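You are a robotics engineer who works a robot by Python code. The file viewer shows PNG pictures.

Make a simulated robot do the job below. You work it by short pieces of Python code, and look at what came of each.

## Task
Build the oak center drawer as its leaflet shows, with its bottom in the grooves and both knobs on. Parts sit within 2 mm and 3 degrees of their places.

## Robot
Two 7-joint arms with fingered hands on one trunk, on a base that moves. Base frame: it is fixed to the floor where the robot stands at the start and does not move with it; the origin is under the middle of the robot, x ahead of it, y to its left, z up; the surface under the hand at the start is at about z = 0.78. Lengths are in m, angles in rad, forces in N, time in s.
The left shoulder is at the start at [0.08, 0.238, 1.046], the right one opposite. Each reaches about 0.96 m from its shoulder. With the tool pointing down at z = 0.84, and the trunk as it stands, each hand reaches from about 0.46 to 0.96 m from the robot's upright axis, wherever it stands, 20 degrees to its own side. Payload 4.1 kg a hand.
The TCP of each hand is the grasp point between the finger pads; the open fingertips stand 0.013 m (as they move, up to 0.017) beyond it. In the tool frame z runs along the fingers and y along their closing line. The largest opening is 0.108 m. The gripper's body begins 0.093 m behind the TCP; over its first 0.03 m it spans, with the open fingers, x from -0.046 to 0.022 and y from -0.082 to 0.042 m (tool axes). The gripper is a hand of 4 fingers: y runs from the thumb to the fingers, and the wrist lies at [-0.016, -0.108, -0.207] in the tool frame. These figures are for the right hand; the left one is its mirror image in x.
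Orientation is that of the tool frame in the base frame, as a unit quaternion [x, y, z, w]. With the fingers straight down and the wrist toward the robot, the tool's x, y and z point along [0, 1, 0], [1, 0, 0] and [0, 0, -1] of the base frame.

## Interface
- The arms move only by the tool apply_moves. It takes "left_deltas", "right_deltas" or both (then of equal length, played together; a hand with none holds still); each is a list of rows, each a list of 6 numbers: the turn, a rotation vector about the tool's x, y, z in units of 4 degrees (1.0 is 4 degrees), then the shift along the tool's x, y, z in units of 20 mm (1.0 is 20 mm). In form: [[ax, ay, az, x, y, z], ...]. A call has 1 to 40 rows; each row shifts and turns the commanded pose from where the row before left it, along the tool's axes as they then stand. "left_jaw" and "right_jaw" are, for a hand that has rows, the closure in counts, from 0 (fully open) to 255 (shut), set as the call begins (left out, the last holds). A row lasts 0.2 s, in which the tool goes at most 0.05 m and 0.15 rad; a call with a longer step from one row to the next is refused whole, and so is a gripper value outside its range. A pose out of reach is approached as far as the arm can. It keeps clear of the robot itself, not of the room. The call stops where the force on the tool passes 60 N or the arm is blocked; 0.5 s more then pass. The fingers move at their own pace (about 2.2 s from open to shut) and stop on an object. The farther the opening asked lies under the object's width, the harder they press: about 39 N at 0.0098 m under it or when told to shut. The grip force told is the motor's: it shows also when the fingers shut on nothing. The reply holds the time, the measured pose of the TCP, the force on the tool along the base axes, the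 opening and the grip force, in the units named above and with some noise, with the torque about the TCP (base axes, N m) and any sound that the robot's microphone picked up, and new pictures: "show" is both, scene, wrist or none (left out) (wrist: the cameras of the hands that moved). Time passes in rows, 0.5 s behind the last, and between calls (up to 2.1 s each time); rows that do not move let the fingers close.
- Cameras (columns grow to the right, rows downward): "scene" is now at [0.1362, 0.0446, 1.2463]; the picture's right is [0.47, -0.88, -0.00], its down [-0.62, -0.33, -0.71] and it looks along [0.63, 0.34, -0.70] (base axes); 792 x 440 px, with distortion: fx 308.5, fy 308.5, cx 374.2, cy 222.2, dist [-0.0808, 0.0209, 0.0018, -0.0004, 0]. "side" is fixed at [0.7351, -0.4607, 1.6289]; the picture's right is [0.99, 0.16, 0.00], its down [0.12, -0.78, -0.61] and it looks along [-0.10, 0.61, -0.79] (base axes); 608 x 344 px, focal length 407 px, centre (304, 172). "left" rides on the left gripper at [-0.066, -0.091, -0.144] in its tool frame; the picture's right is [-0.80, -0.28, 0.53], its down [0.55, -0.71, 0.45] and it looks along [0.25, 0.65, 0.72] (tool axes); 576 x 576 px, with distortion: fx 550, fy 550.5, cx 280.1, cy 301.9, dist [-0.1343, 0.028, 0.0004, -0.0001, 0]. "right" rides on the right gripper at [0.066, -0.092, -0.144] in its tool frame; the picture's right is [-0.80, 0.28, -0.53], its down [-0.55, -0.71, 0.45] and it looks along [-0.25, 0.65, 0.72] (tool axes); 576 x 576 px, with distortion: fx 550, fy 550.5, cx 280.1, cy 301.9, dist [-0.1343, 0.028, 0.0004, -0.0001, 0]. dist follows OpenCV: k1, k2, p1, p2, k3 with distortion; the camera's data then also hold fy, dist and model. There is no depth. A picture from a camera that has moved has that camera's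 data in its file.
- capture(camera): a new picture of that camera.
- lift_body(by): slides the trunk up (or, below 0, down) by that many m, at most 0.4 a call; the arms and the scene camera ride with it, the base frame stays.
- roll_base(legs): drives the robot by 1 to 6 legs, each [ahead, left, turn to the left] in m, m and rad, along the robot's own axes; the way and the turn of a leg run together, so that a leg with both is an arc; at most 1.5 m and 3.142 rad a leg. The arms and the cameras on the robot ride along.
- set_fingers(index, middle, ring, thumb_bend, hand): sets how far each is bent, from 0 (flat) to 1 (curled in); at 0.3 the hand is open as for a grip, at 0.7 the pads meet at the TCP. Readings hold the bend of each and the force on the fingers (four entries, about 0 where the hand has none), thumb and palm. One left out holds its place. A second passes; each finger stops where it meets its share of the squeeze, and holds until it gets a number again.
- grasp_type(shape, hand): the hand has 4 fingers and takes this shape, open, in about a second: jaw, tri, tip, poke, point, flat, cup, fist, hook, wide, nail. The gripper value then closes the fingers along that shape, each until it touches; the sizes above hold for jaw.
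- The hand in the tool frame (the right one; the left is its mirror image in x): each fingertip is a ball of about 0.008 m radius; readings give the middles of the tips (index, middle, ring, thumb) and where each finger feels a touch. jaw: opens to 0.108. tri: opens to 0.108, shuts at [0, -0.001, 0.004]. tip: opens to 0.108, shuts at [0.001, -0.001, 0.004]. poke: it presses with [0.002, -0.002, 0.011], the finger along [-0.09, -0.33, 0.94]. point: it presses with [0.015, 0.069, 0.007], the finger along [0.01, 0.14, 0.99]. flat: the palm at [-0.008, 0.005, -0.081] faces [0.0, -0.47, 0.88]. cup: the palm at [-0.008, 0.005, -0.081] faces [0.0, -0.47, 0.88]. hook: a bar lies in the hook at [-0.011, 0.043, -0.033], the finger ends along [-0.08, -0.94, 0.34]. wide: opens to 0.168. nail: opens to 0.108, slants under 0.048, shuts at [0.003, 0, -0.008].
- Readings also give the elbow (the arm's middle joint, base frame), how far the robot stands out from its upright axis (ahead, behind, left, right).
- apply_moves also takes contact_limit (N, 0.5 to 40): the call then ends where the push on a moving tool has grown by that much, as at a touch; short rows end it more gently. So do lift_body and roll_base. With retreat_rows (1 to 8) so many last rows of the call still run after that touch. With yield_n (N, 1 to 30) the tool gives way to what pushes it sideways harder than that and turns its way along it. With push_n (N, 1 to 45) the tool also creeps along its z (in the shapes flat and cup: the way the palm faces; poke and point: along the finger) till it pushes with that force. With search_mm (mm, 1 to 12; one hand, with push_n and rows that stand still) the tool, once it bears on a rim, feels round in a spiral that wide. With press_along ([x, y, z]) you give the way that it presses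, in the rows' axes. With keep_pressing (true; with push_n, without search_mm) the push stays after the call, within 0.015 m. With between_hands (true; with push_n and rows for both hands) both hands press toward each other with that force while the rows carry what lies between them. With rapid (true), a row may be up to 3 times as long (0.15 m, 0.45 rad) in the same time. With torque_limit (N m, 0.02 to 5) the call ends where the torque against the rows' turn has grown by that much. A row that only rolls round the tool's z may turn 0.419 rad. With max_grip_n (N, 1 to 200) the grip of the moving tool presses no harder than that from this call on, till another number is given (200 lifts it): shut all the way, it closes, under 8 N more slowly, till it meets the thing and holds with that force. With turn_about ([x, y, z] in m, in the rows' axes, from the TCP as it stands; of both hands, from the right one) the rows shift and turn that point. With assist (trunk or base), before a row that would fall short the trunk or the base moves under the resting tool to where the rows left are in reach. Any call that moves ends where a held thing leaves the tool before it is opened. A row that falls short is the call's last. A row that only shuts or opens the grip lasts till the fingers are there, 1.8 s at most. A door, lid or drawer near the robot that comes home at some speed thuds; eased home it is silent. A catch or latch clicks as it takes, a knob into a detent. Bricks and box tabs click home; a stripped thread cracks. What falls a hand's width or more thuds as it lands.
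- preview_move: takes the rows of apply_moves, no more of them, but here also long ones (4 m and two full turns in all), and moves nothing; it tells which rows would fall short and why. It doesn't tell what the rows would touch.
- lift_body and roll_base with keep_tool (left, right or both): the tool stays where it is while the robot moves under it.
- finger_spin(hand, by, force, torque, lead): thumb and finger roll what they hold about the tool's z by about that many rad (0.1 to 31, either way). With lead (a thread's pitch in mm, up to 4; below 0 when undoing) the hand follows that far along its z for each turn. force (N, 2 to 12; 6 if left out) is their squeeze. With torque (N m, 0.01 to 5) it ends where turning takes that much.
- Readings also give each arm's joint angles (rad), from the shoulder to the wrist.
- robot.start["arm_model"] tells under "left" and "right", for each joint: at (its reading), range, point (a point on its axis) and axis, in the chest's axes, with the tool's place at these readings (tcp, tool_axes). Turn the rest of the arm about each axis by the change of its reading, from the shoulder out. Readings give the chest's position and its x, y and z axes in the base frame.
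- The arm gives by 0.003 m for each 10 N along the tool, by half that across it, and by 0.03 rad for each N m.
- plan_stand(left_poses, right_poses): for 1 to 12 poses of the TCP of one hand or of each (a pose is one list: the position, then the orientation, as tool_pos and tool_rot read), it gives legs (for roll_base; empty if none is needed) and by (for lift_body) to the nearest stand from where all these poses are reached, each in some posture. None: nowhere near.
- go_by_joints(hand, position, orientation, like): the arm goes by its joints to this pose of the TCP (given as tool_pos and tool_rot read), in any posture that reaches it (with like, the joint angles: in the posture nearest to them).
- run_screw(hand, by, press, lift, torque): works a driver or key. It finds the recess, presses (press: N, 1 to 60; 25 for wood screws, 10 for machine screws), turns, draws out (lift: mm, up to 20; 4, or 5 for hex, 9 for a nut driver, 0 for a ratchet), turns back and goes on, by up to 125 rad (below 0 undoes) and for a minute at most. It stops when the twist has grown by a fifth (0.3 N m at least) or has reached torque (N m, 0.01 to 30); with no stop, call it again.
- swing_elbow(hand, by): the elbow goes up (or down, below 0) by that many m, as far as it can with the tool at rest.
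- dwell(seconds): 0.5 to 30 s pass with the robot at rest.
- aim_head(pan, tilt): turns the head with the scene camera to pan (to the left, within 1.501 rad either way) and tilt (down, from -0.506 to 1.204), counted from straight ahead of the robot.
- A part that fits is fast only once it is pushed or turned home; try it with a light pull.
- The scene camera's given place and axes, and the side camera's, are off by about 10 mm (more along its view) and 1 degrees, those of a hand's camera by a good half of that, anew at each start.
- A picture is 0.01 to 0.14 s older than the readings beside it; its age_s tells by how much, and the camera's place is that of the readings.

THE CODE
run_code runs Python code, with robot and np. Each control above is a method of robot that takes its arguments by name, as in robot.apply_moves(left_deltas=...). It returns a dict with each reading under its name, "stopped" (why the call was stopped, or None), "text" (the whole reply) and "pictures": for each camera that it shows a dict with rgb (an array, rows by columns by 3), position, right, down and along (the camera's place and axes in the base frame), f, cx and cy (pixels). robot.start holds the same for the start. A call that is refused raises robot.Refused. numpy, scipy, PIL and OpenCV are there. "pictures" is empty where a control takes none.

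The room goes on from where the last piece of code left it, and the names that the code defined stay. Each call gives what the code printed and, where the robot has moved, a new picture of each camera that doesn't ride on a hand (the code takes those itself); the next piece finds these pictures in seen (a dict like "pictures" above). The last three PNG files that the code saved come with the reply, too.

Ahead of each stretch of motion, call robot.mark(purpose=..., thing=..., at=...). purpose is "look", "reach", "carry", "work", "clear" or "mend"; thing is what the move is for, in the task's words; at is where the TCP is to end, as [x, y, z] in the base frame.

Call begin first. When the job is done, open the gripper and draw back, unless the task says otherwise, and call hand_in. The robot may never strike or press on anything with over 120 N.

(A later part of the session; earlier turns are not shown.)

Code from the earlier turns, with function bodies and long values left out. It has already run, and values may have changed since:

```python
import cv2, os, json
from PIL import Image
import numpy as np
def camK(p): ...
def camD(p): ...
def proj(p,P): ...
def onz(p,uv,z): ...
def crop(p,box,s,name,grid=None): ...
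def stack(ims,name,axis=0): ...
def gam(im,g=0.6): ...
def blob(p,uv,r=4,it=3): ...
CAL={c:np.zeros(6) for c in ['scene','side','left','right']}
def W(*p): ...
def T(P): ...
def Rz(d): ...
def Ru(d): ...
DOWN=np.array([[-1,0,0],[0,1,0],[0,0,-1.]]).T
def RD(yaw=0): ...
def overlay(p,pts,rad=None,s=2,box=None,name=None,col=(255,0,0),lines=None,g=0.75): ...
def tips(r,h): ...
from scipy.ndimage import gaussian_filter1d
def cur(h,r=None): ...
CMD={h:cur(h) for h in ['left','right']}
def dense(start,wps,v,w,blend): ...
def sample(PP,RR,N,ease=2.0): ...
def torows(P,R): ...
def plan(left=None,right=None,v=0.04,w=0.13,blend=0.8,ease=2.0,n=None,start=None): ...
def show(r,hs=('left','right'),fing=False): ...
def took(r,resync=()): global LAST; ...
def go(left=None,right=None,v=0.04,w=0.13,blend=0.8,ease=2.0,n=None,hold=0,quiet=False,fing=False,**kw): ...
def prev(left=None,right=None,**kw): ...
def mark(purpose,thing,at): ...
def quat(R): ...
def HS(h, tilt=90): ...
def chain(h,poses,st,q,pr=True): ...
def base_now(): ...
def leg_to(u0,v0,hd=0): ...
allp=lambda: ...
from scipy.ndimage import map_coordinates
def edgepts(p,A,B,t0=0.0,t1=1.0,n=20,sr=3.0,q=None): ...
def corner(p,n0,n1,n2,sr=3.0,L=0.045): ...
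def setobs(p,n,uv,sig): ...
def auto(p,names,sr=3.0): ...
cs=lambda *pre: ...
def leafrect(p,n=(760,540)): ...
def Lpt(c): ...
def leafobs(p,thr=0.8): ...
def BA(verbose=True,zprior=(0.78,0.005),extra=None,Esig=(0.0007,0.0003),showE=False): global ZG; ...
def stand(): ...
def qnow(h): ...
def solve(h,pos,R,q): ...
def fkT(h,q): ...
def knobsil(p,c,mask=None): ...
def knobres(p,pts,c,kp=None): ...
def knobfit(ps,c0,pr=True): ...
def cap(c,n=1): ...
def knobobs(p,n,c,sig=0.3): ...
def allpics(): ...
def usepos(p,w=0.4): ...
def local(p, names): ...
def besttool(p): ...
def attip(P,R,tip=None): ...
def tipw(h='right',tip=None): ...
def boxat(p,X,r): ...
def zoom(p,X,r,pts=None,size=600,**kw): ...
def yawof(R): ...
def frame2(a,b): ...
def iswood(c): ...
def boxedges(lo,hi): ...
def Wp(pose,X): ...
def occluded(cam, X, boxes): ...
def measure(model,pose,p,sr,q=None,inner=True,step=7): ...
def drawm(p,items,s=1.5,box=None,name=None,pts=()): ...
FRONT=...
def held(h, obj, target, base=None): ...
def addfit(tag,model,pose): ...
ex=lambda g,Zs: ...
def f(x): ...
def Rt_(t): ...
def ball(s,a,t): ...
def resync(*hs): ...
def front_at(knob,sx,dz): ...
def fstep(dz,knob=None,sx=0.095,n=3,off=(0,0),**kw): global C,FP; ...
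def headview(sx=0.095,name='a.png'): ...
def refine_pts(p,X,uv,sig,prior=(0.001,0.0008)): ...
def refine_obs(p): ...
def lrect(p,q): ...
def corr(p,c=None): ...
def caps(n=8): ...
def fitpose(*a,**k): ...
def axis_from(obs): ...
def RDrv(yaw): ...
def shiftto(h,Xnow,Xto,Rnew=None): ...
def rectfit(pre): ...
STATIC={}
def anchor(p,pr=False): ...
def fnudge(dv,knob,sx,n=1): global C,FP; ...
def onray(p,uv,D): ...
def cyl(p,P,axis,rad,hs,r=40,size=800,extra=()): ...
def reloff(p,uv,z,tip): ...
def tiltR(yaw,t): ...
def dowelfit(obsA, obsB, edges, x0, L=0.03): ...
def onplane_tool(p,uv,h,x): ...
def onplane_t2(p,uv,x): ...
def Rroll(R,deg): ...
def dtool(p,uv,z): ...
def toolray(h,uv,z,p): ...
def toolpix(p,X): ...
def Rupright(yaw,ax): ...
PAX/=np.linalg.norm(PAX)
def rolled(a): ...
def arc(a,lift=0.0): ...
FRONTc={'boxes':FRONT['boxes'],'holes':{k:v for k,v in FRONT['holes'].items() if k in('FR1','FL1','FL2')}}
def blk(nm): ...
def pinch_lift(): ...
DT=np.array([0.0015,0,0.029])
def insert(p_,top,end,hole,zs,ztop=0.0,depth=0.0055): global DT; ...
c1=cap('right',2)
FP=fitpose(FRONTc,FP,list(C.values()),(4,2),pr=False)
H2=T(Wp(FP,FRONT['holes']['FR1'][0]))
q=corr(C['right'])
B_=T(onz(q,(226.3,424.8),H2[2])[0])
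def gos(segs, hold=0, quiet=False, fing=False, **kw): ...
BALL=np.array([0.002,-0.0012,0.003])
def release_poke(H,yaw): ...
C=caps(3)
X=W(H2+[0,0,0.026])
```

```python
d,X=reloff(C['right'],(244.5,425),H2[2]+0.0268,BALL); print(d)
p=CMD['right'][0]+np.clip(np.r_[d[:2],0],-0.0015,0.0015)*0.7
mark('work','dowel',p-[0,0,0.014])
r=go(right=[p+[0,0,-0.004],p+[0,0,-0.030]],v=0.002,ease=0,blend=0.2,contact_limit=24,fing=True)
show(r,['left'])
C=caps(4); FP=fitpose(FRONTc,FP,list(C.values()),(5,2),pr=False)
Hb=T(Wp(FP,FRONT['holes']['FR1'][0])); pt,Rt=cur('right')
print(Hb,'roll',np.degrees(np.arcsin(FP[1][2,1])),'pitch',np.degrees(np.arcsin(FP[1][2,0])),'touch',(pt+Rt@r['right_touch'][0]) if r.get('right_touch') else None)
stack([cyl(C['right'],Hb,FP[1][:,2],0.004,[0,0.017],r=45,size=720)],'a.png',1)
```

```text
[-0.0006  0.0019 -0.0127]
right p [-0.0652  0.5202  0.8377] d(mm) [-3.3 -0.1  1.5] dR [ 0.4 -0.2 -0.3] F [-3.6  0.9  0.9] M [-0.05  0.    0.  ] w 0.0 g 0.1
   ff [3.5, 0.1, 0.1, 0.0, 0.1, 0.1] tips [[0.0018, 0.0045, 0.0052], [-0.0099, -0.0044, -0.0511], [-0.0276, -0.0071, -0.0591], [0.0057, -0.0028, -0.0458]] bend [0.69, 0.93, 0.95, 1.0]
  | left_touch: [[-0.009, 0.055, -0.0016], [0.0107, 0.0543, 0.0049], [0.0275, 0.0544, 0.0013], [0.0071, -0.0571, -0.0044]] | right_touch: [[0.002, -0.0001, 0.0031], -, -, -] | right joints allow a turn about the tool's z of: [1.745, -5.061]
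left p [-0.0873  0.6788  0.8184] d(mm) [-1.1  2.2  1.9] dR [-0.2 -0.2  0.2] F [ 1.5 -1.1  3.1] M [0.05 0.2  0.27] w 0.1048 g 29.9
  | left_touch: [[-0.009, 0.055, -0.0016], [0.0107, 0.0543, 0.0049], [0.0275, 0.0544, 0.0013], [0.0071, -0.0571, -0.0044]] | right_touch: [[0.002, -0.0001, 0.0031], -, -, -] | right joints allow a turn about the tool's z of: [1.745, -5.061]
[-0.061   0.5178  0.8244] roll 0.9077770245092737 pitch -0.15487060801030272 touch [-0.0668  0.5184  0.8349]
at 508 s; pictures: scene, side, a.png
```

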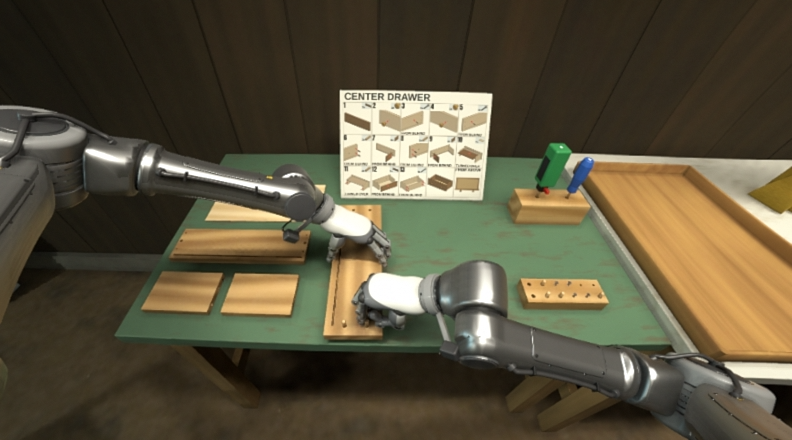

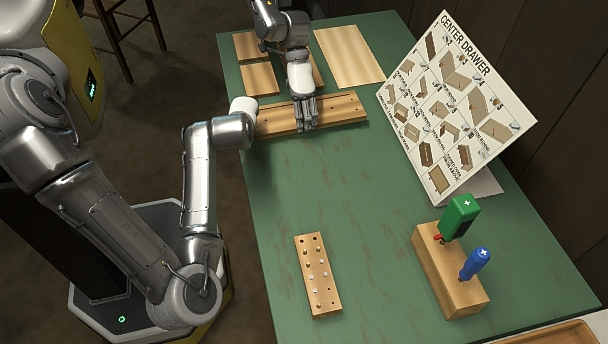

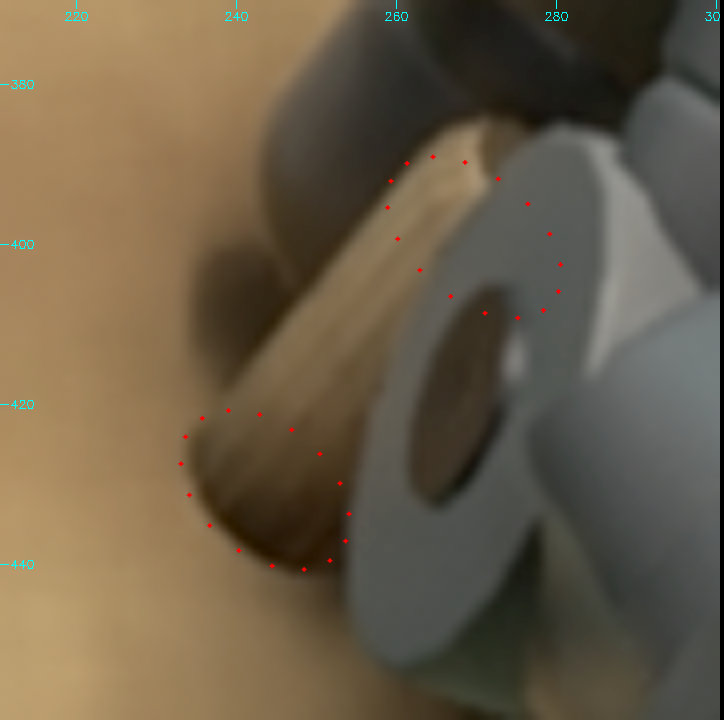

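```python
H2=Hb.copy(); resync('right'); p,R=CMD['right']
SHUT=np.array([0.0022,0.0002,0.0125]); SAX=np.array([0,-0.15,0.989])
RS=Rupright(70,SAX); tg=attip(H2+[0,0,0.0195+0.004],RS,SHUT)
mark('work','dowel',tg[0]-[0,0,0.006])
go(right=[p+[-0.003,0,0.022],(tg[0]+[0,0,0.010],RS)],v=0.015,quiet=True)
took(robot.grasp_type(shape='tip',hand='right'))
r=gos([dict(right=[CMD['right'][0]],n=6,ease=0),dict(right=[tg],n=5,ease=1)],hold=1,right_jaw=255,max_grip_n=25,fing=True)
C=caps(3)
X=W(H2+[0,0,0.0195])
stack([zoom(C['right'],X,50,[X,W(H2),W(tipw(tip=SHUT))],size=700),zoom(C['scene'],X,14,[X,W(H2),W(tipw(tip=SHUT))],size=700)],'a.png',1)
```

```text
right p [-0.0561  0.5185  0.8595] d(mm) [ 2.2 -0.6 -0.7] dR [ 0.2 -0.1 -0.3] F [-0.5 -0.2  0.9] M [-0.02  0.01  0.  ] w 0.0 g 25.1
   ff [0.0, 0.1, 0.1, 0.0, 0.0, 0.0] tips [[0.0021, 0.0036, 0.0042], [-0.0089, -0.0031, -0.0606], [-0.027, -0.0054, -0.0687], [0.0016, -0.0065, 0.0025]] bend [0.7, 0.99, 1.0, 0.7]
  | left_touch: [[-0.0076, 0.054, -0.0019], [0.0104, 0.0543, 0.0039], [0.0283, 0.054, 0.0005], [0.007, -0.0578, -0.0042]] | right joints allow a turn about the tool's z of: [1.571, -5.061]
at 520 s; pictures: scene, side, a.png
```

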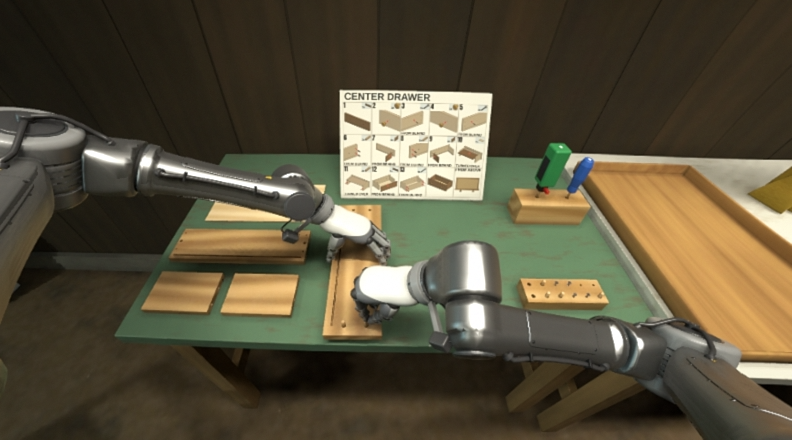

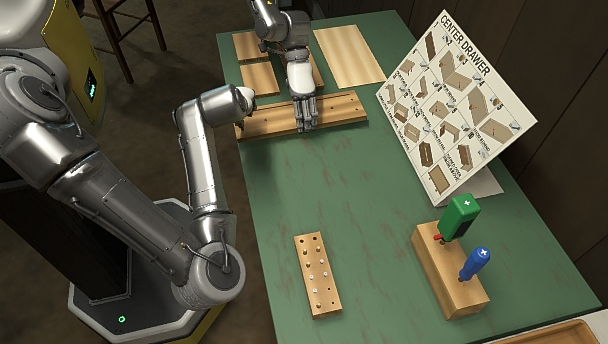

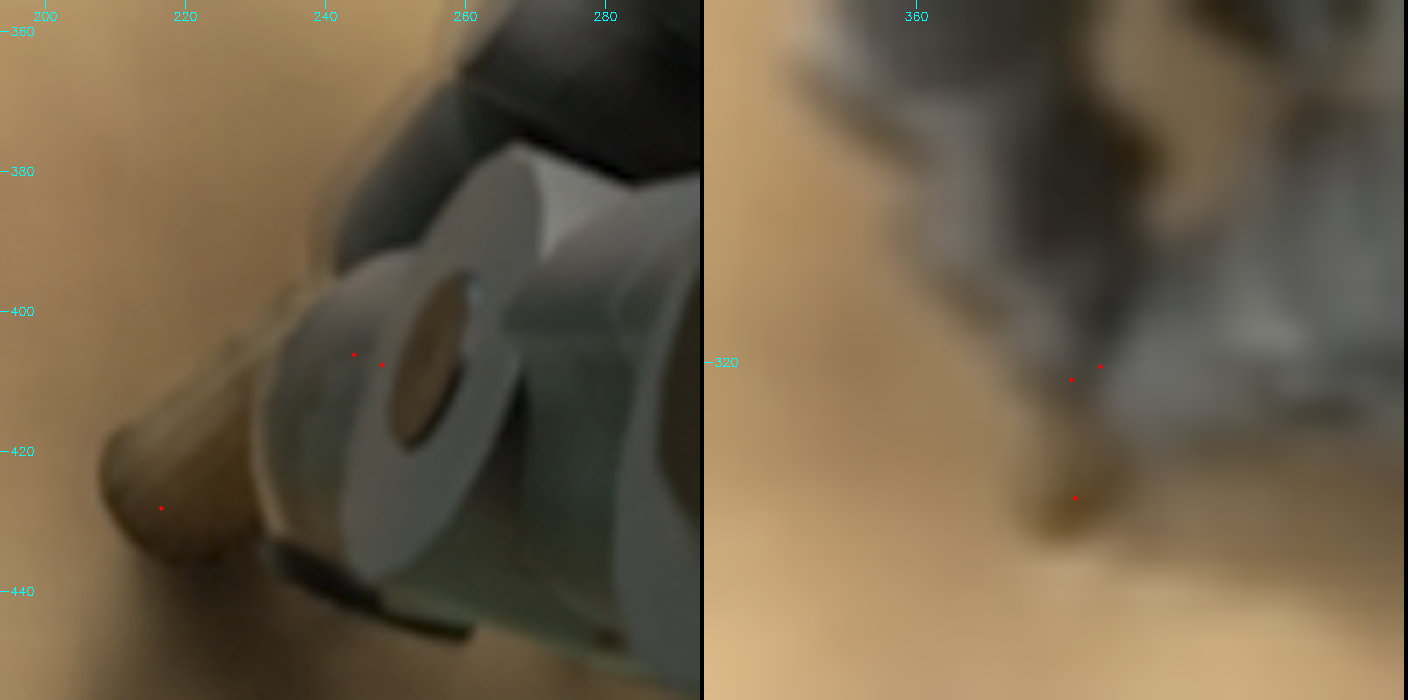

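```python
c1=cap('right',2); SHUT=np.array([0.002,-0.0014,0.0125])
d,X=reloff(c1,(218,425),H2[2],SHUT); print(d)
p=CMD['right'][0]+np.r_[d[:2],0]
r=go(right=[p+[0,0,-0.001]],n=2,ease=0,hold=1)
c2=cap('right',2)
stack([overlay(c1,[],s=6,box=(190,360,310,480)),overlay(c2,[],s=6,box=(190,360,310,480))],'a.png',1)
tp,tR=besttool(c2); print(toolpix(c2,[SHUT+tR.T@[0,0,H2[2]-(tp+tR@SHUT)[2]]]))
```

```text
[-0.005   0.0021 -0.0218]
right p [-0.0612  0.5211  0.8578] d(mm) [ 2.1 -0.2 -1.4] dR [ 0.2 -0.1 -0.3] F [ 0.2  0.  -0.6] M [ 0.03 -0.05  0.01] w 0.0 g 25.1
  | left_touch: [[-0.0092, 0.0542, -0.0021], [0.0108, 0.0542, 0.004], [0.0278, 0.0543, 0.0012], [0.0074, -0.0579, -0.0054]] | right joints allow a turn about the tool's z of: [1.396, -5.061]
[[214.8598 435.1394]]
at 524 s; pictures: scene, side, a.png
```

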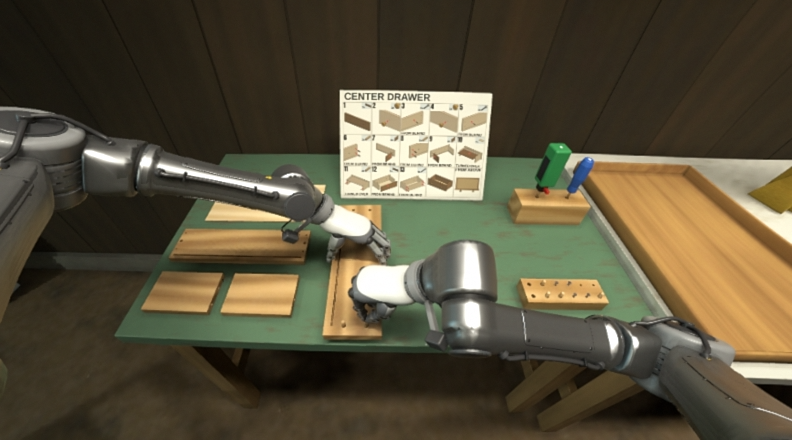

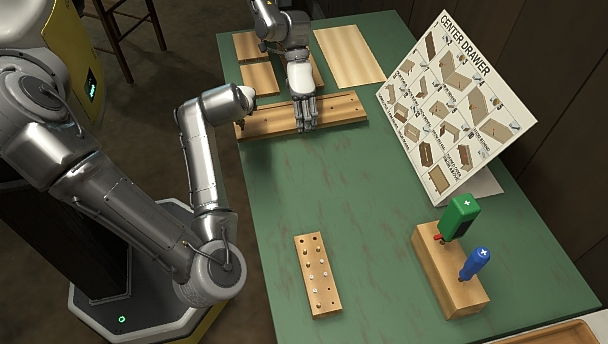

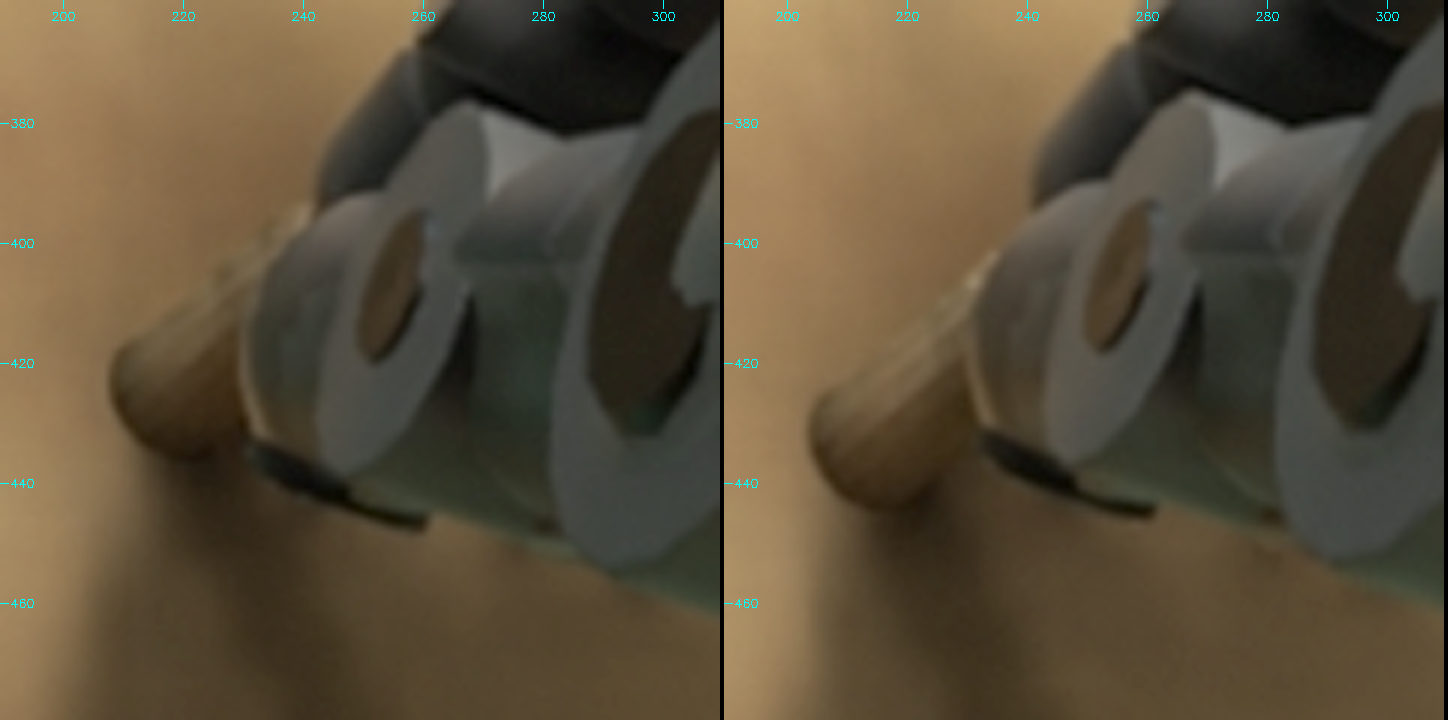

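```python
p=CMD['right'][0]
r=go(right=[p+[0,0,-0.022]],v=0.002,ease=0,contact_limit=30,fing=True)
show(r,['left'])
C=caps(4); FP=fitpose(FRONTc,FP,list(C.values()),(5,2),pr=False)
Hb=T(Wp(FP,FRONT['holes']['FR1'][0])); pt,Rt=cur('right')
print(Hb,'roll',np.degrees(np.arcsin(FP[1][2,1])),'pitch',np.degrees(np.arcsin(FP[1][2,0])),'touch',[(pt+Rt@t) for t in r['right_touch'] if t] if r.get('right_touch') else None)
stack([cyl(C['right'],Hb,FP[1][:,2],0.004,[0,0.017],r=45,size=720)],'a.png',1)
```

```text
right p [-0.0619  0.5202  0.8471] d(mm) [ 1.4 -1.   9.9] dR [ 0.4  0.3 -0.2] F [ 0.3 -3.1 26.7] M [-0.08  0.04  0.01] w 0.0 g 5.1
   ff [33.3, 0.0, 0.0, 0.0, 0.1, 0.0] tips [[0.002, -0.0002, 0.0024], [-0.009, -0.0035, -0.0554], [-0.0268, -0.0071, -0.0635], [0.0003, -0.0107, 0.0054]] bend [0.71, 0.96, 0.97, 0.7]
  | left_touch: [[-0.0082, 0.0542, -0.0023], [0.0091, 0.0539, 0.0041], [0.028, 0.0542, 0.0003], [0.007, -0.0578, -0.0056]] | right_touch: [[0.0013, -0.0014, 0.0062], -, -, -] | right joints allow a turn about the tool's z of: [1.571, -5.061]
left p [-0.089   0.6776  0.8203] d(mm) [-2.8  1.   3.8] dR [-0.   0.1  0.2] F [1.6 0.2 4.4] M [0.13 0.37 0.3 ] w 0.1046 g 30.4
  | left_touch: [[-0.0082, 0.0542, -0.0023], [0.0091, 0.0539, 0.0041], [0.028, 0.0542, 0.0003], [0.007, -0.0578, -0.0056]] | right_touch: [[0.0013, -0.0014, 0.0062], -, -, -] | right joints allow a turn about the tool's z of: [1.571, -5.061]
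[-0.0623  0.5168  0.824 ] roll 0.5531679106992651 pitch -0.7470680656922329 touch [array([-0.062 ,  0.5189,  0.8408])]
at 529 s; pictures: scene, side, a.png
```

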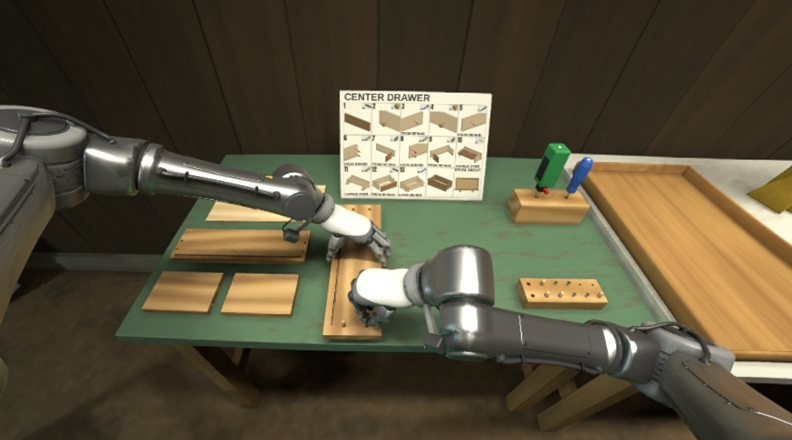

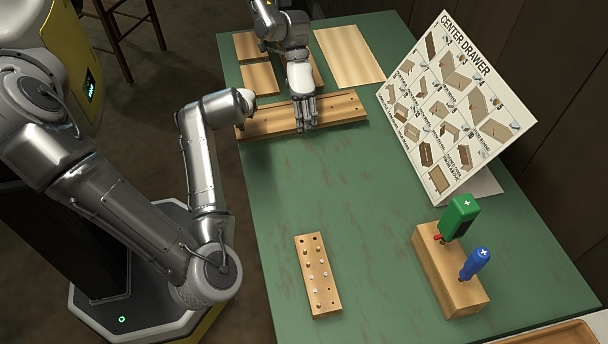

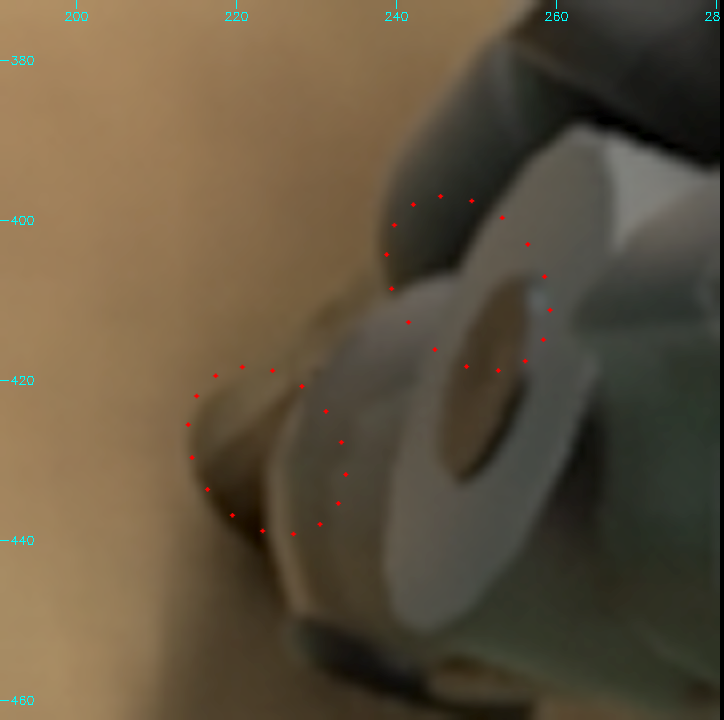

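```python
FPt=(np.array([0.0,0.69,0.8243]),Rz(180))
FP0=(FP[0]*[1,1,0]+[0,0,0.8243],Rz(np.degrees(np.arctan2(FP[1][1,0],FP[1][0,0]))))
def fmove(c,yaw,dz): return held('left',FP0,(np.r_[c,0.8243+dz],Rz(yaw)))
wl=[fmove(FP0[0][:2],-90,0.008),fmove((-0.035,0.686),-135,0.012),fmove((0,0.69),-180,0.008)]
r=prev(left=wl)
chain('left',[('now',)+CMD['left']]+[('w',)+w for w in wl]+[('up',wl[-1][0]+[-0.03,0,0.07],RD(-170)),('mid',(-0.2,0.63,0.9),RD(-80)),('B',(-0.2976,0.6025,0.79),RD(0)),('HS',(-0.168,0.69,0.92),HS('left'))],stand(),qnow('left'))
print(STATIC['A'],STATIC['B'])
```

```text
15 rows: every row is in reach
left fingertips at the last pose, as now bent (base frame): [[0.575, 0.263, 0.823], [0.582, 0.247, 0.824], [0.59, 0.229, 0.827], [0.696, 0.296, 0.821]]
  now          [ 1.35  0.82 -1.65  1.83  1.77 -0.5  -0.51] err 0.0000 0.0000 elbow [-0.46  0.53  1.18]
  w            [ 1.1   0.81 -1.29  1.84  1.58 -0.78 -0.47] err 0.0000 0.0000 elbow [-0.48  0.5   1.1 ]
  w            [ 1.15  0.46 -1.09  1.35  1.89 -1.43 -1.36] err 0.0000 0.0000 elbow [-0.35  0.54  1.08]
  w            [ 1.42  0.1  -1.39  0.8   2.05 -1.78 -2.18] err 0.0001 0.0001 elbow [-0.19  0.56  1.13]
  up           [ 1.46  0.36 -1.34  1.16  2.13 -1.68 -1.89] err 0.0000 0.0001 elbow [-0.28  0.57  1.17]
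  mid          [ 1.02  1.17 -1.15  2.18  1.53 -0.84 -0.25] err 0.0000 0.0000 elbow [-0.58  0.42  1.16]
  B            [ 0.36  1.03 -0.97  2.29  0.22 -1.3   1.29] err 0.0000 0.0000 elbow [-0.59  0.3   1.  ]
  HS           [ 0.5   1.04 -1.03  1.97  1.23  0.25  1.3 ] err 0.0000 0.0000 elbow [-0.59  0.34  1.02]
({'boxes': [((np.float64(-0.07525078637672243), np.float64(-0.05030052864954444), np.float64(-0.015072868370783143)), (np.float64(0.07525078637672243), np.float64(0.05030052864954444), 0))], 'holes': {}}, (array([-0.4772,  0.6024,  0.796 ]), array([[ 1.    ,  0.0018,  0.    ],
       [-0.0018,  1.    , -0.    ],
       [-0.    ,  0.    ,  1.    ]]))) ({'boxes': [((np.float64(-0.07522888153153369), np.float64(-0.05025670732536817), np.float64(-0.015103090637124672)), (np.float64(0.07522888153153369), np.float64(0.05025670732536817), 0))], 'holes': {}}, (array([-0.2976,  0.6025,  0.7961]), array([[ 1.    , -0.0001,  0.    ],
       [ 0.0001,  1.    ,  0.    ],
       [ 0.    ,  0.    ,  1.    ]])))
at 529 s; pictures: scene, side
```

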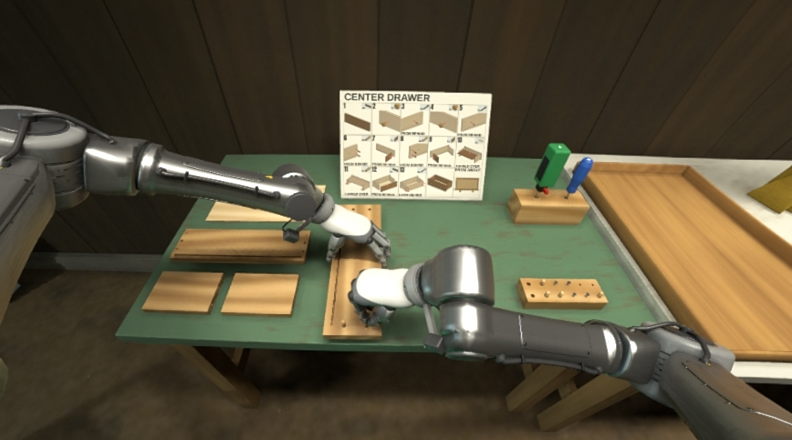

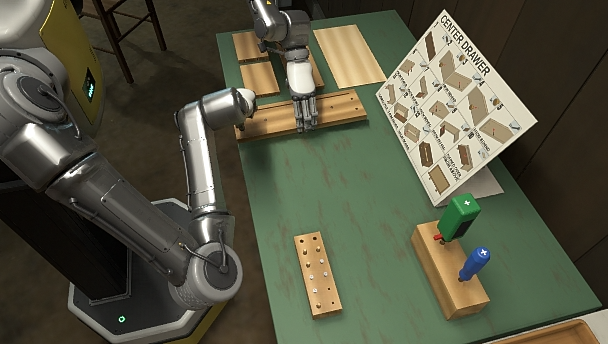

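```python
p,R=CMD['right']
mark('carry','front',fmove((0,0.69),-180,0)[0])
r=gos([dict(right=[p+[0,0,0.04]],n=3,ease=1),
       dict(right=[(np.array([0.12,0.53,0.92]),RD(75)),(np.array([0.27,0.64,0.93]),RD(85))],left=wl,w=0.11)],quiet=True)
r=go(left=[CMD['left'][0]+[0,0,-0.012]],v=0.002,ease=0,contact_limit=5,fing=True)
C=caps(4); FP=fitpose(FRONTc,FPt,list(C.values()),(10,5,2))
stack([gam(C['right']['rgb'],.8),gam(C['left']['rgb'],.8)],'b.png',1)
```

```text
STOPPED: stopped in row 5 (left hand): the force on the tool changed by as much as was asked; the commanded pose now lies on the row's line, as far along as the tool got
left p [-0.0025  0.691   0.8205] d(mm) [ 0.1 -0.5  8. ] dR [ 0.1 -0.3 -0.2] F [ 0.2  0.4 -3.9] M [ 0.    0.09 -0.02] w 0.1046 g 29.5
   ff [15.9, 9.6, 4.5, 0.1, 28.5, 0.1] tips [[-0.0078, 0.0578, 0.0036], [0.0097, 0.059, 0.0035], [0.0285, 0.0593, 0.0008], [0.0085, -0.0655, 0.0008]] bend [0.33, 0.32, 0.32, 0.31]
  | left_touch: [[-0.0077, 0.0538, -0.0008], [0.0103, 0.0542, 0.0039], [0.028, 0.0539, 0.0009], [0.0065, -0.0585, -0.0026]] | left joints allow a turn about the tool's z of: [1.047, -1.571] | stopped in row 5 (left hand): the force on the tool changed by as much as was asked; the commanded pose now lies on the row's line, as far along as the tool got
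fit [-0.0007  0.6889  0.8247] rot [ -0.02   3.02 179.51] sd [0.45 0.21 0.27] [0.16 0.06 0.03]
    left 43 edge mad 0.11 holes  cam [-0. -0.  0.]
    right 111 edge mad 0.10 holes [[0.5, 0.1], [-3.1, 0.4]] cam [ 0.5 -0.  -0. ]
    scene 71 edge mad 0.12 holes [[-0.1, -0.1], [-0.4, -0.3], [0.6, 1.3]] cam [-0.1  0.1  0. ]
    side 12 edge mad 0.48 holes [[-0.2, 1.0]] cam [ 0.  -0.1 -0. ]
at 536 s; pictures: scene, side, b.png
```

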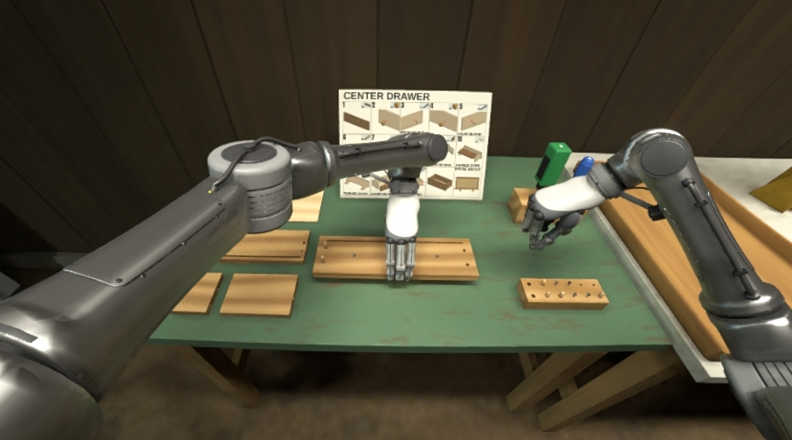

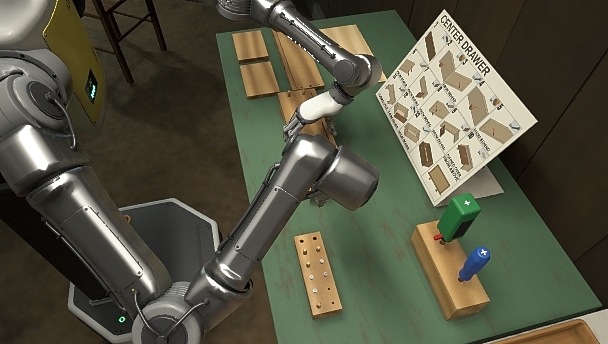

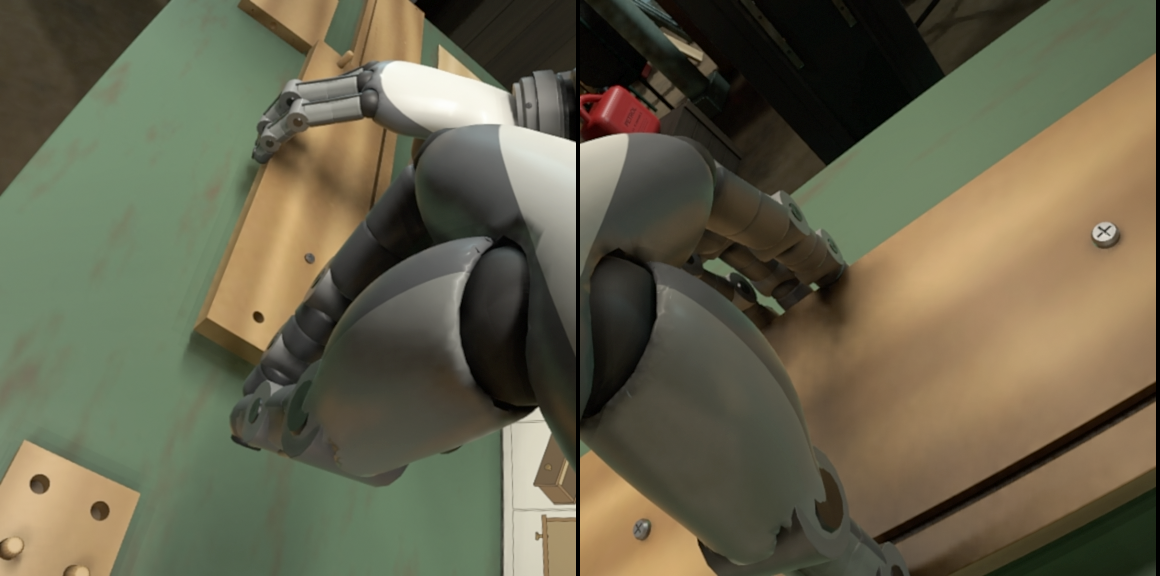

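```python
p_=C['right']
und=lambda uv:cv2.undistortPoints(np.array(uv,float).reshape(-1,1,2),camK(p_),camD(p_)).reshape(-1,2)
src=und([(296.8,85.8),(396.5,145.5),(385.5,156.2),(287.2,98.2)]); dst=np.array([(0,0),(100.5,0),(100.5,15),(0,15)],float)
Hm=cv2.getPerspectiveTransform(src.astype(np.float32),dst.astype(np.float32))
print('A front end',cv2.perspectiveTransform(und([(315.2,106.2),(358.2,131.8),(377.8,147.8)]).reshape(-1,1,2),Hm).reshape(-1,2))
src=und([(211,126),(357,177.5),(347,190),(205,139.5)])
Hm=cv2.getPerspectiveTransform(src.astype(np.float32),dst.astype(np.float32))
print('B rear end',cv2.perspectiveTransform(und([(236,142),(276,156),(314,175),(333,183)]).reshape(-1,1,2),Hm).reshape(-1,2))
# groove in the front
q=corr(C['left'])
g=np.array([onz(q,uv,0.8247)[0] for uv in [(400,477),(560,392)]]); print([(FP[1].T@(T(x)-FP[0])).round(4) for x in g])
Image.fromarray(gam(crop(C['left'],(376,330,576,530),4,None,20),.7)).save('a.png')
```

```text
A front end [[23.0604  7.9698]
 [66.5346  8.0598]
 [89.7455 11.7075]]
B rear end [[19.9422  6.9958]
 [48.0655  6.9751]
 [76.4539 12.1224]
 [90.0424 13.1936]]
[array([ 0.0309, -0.0425,  0.0015]), array([ 0.076 , -0.0439,  0.0015])]
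at 536 s; pictures: a.png
```

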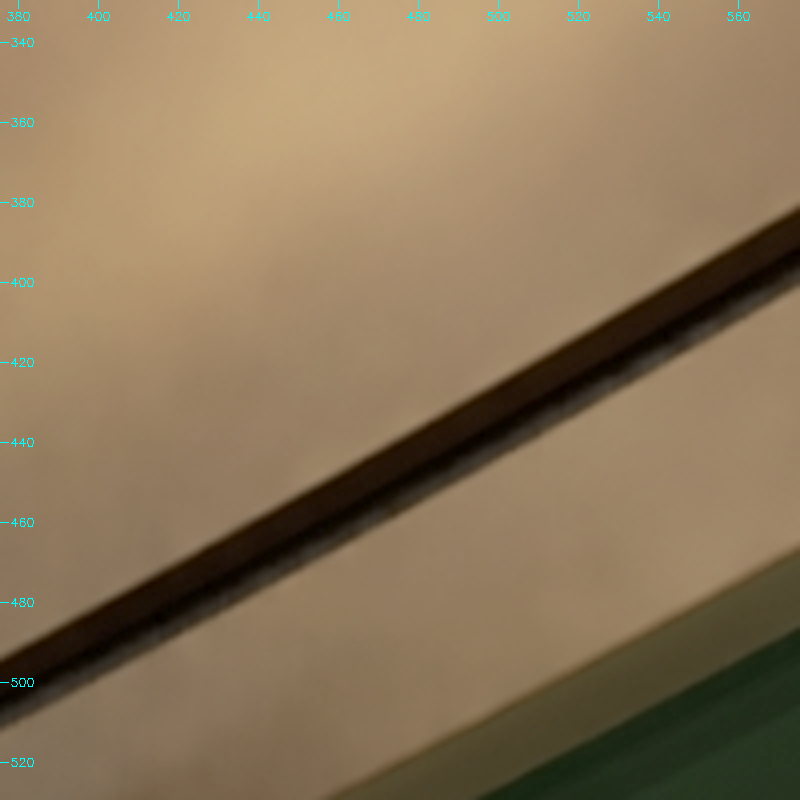

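```python
p,R=CMD['left']
RB=Ru(1.7)@DOWN; gB=np.array([-0.2976,0.6025,0.7893])
mark('reach','right side',gB)
r=gos([dict(left=[p+[0,0,-0.001]],n=3,ease=0),
       dict(left=[p+[0,0,0.055],(np.array([-0.13,0.66,0.90]),RD(-115)),(np.array([-0.27,0.615,0.885]),RD(-25)),(gB+[0,0,0.065],RB),(gB+[0,0,0.045],RB)],w=0.14)],left_jaw=62,hold=1,fing=True)
C=caps(6); FP=fitpose(FRONTc,(FP[0],Rz(179.5)),list(C.values()),(5,2))
stack([gam(C['right']['rgb'],.8),gam(C['left']['rgb'],.8)],'b.png',1)
XA=W(np.array([-0.402,0.6025,0.7885]))
stack([zoom(C['left'],XA,130,[],size=1300,g=0.6)],'a.png',1)
```

```text
left p [-0.2979  0.6057  0.8335] d(mm) [-0.3  3.2 -0.8] dR [-0.1  0.1 -0.3] F [-0.3 -0.4  0.1] M [0. 0. 0.] w 0.1254 g 0.1
   ff [0.1, 0.1, 0.1, 0.0, 0.0, 0.1] tips [[-0.0079, 0.0724, -0.0018], [0.0107, 0.0713, -0.0012], [0.0284, 0.0727, -0.0055], [0.009, -0.0712, -0.0025]] bend [0.26, 0.25, 0.24, 0.03]
  | left joints allow a turn about the tool's z of: [1.222, -1.396]
fit [0.0002 0.6883 0.8233] rot [  0.12   0.89 179.37] sd [0.24 0.32 0.42] [0.14 0.09 0.04]
    left 86 edge mad 0.18 holes  cam [-0.1 -0.2 -0. ]
    right 143 edge mad 0.26 holes [[0.2, 0.1], [-2.0, 1.9]] cam [ 1.9 -0.5  0.1]
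    scene 83 edge mad 0.10 holes [[-0.0, 0.0], [-0.1, -0.1], [-0.2, 0.8]] cam [-0. -0. -0.]
    side 15 edge mad 0.18 holes [[-0.0, 1.8]] cam [ 0.  0. -0.]
at 547 s; pictures: scene, side, b.png, a.png
```

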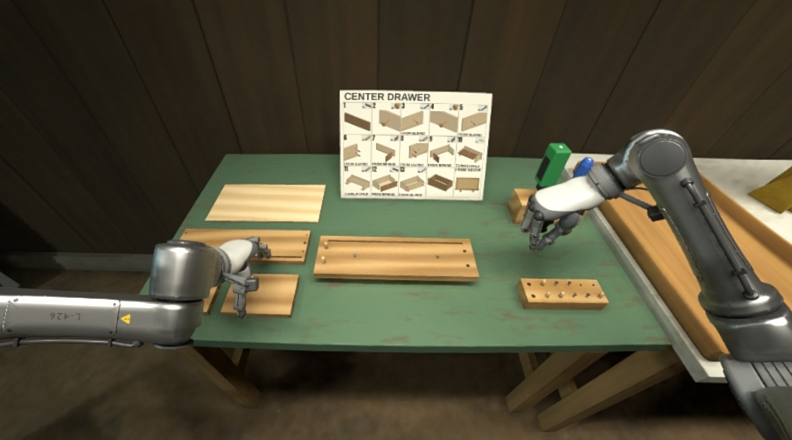

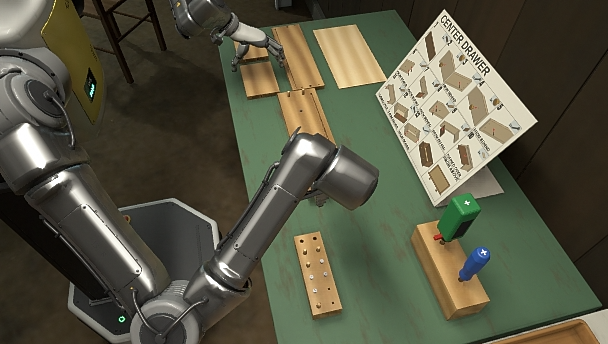

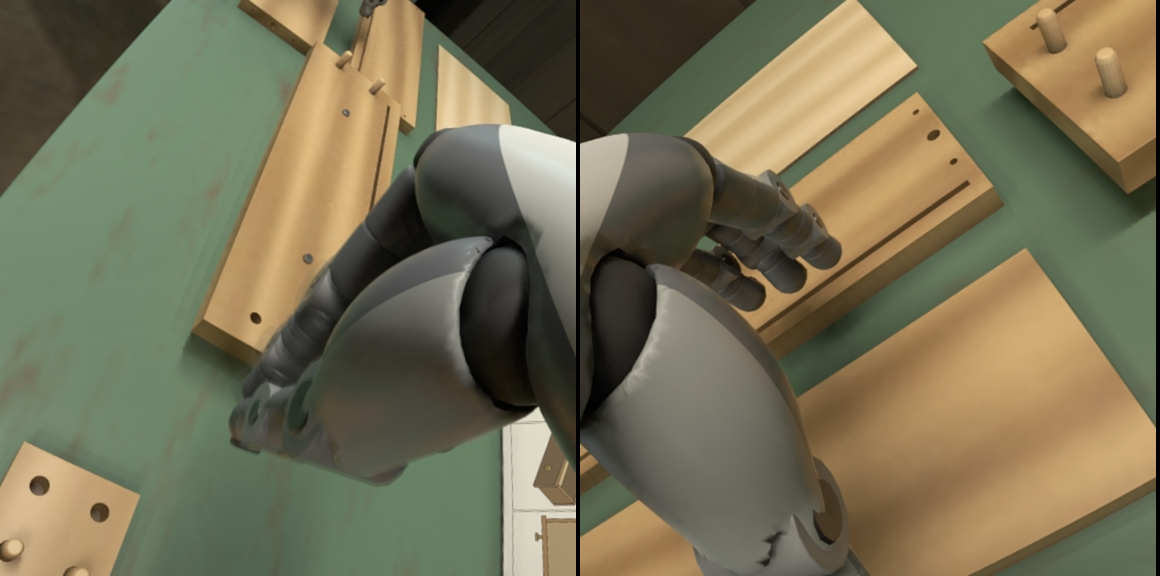

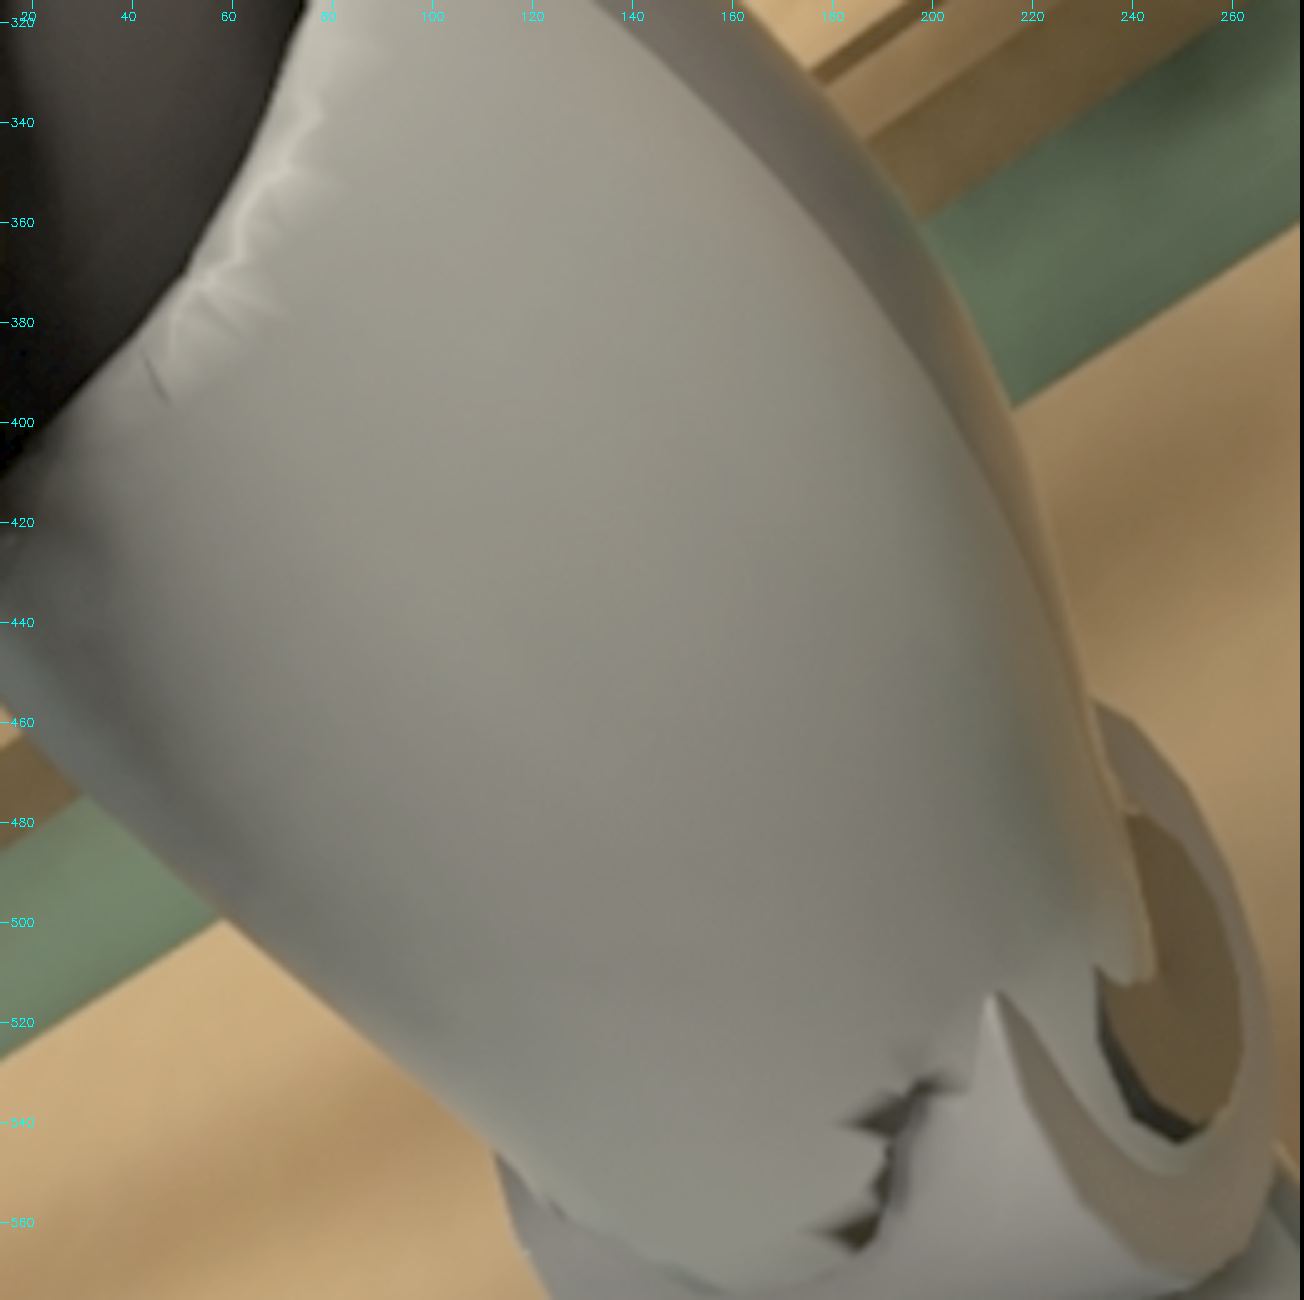

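```python
def profile(p,pose,x0,x1,ys,z=0.0):
    q=corr(p); g=p['rgb'].astype(float).sum(2); out=[]
    for y in ys:
        X=np.c_[np.linspace(x0,x1,30),np.full(30,y),np.full(30,z)]; uv=proj(q,Wp(pose,X)); out.append(map_coordinates(g,[uv[:,1],uv[:,0]],order=1).mean())
    return np.array(out)
def edges(ys,pr,n=4):
    g=np.gradient(gaussian_filter1d(pr,1.0)); idx=[i for i in range(1,len(g)-1) if abs(g[i])>=abs(g[i-1]) and abs(g[i])>abs(g[i+1])]
    idx=sorted(idx,key=lambda i:-abs(g[i]))[:n]; return [(round(ys[i]*1000,2),round(g[i],1)) for i in sorted(idx)]
BKP=fitpose(STATIC['bk'][0],STATIC['bk'][1],[C['left']],(3,2),prior=(0.001,0.001,0.0002,0.1,0.1,1))
ys=np.arange(-0.056,-0.030,0.0001)
print('back',edges(ys,profile(C['left'],BKP,0.09,0.15,ys)))
ys=np.arange(-0.064,-0.036,0.0001)
print('front R',edges(ys,profile(C['right'],FP,0.0,0.1,ys)))
q=corr(C['left'])
for uv,r_ in [((353.5,134.5),7),((335.5,112),4),((373.5,161),4)]:
    print(BKP[1].T@(T(onz(q,blob(C['left'],uv,r_),0.7953)[0])-BKP[0]))
XA=W(np.array([-0.402,0.6025,0.7885]))
for nm in ['c1','c2','c0']:
    print(nm,proj(corr(globals()[nm]),XA))
stack([gam(c2['rgb'],.7),gam(c1['rgb'],.7)],'a.png',1)
```

```text
fit [-0.3874  0.7429  0.7953] rot [-0.16 -0.02  0.  ] sd [0.29 0.45 0.19] [0.13 0.08 0.08]
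    left 98 edge mad 0.24 holes [[-0.2, -0.1], [0.0, 0.2], [-0.2, 0.1]] cam [-0. -0.  0.]
back [(np.float64(-50.0), np.float64(15.0)), (np.float64(-48.4), np.float64(-0.9)), (np.float64(-40.3), np.float64(-16.0)), (np.float64(-36.6), np.float64(15.5))]
front R [(np.float64(-60.3), np.float64(4.8)), (np.float64(-49.7), np.float64(0.9)), (np.float64(-46.9), np.float64(-11.5)), (np.float64(-43.4), np.float64(11.5))]
[ 0.1624  0.0072 -0.    ]
[0.1624 0.034  0.    ]
[ 0.1624 -0.0199 -0.0001]
c1 [[276.5287 101.3657]]
c2 [[274.708  100.9799]]
c0 [[ -30.1203 -310.9541]]
at 547 s; pictures: a.png
```

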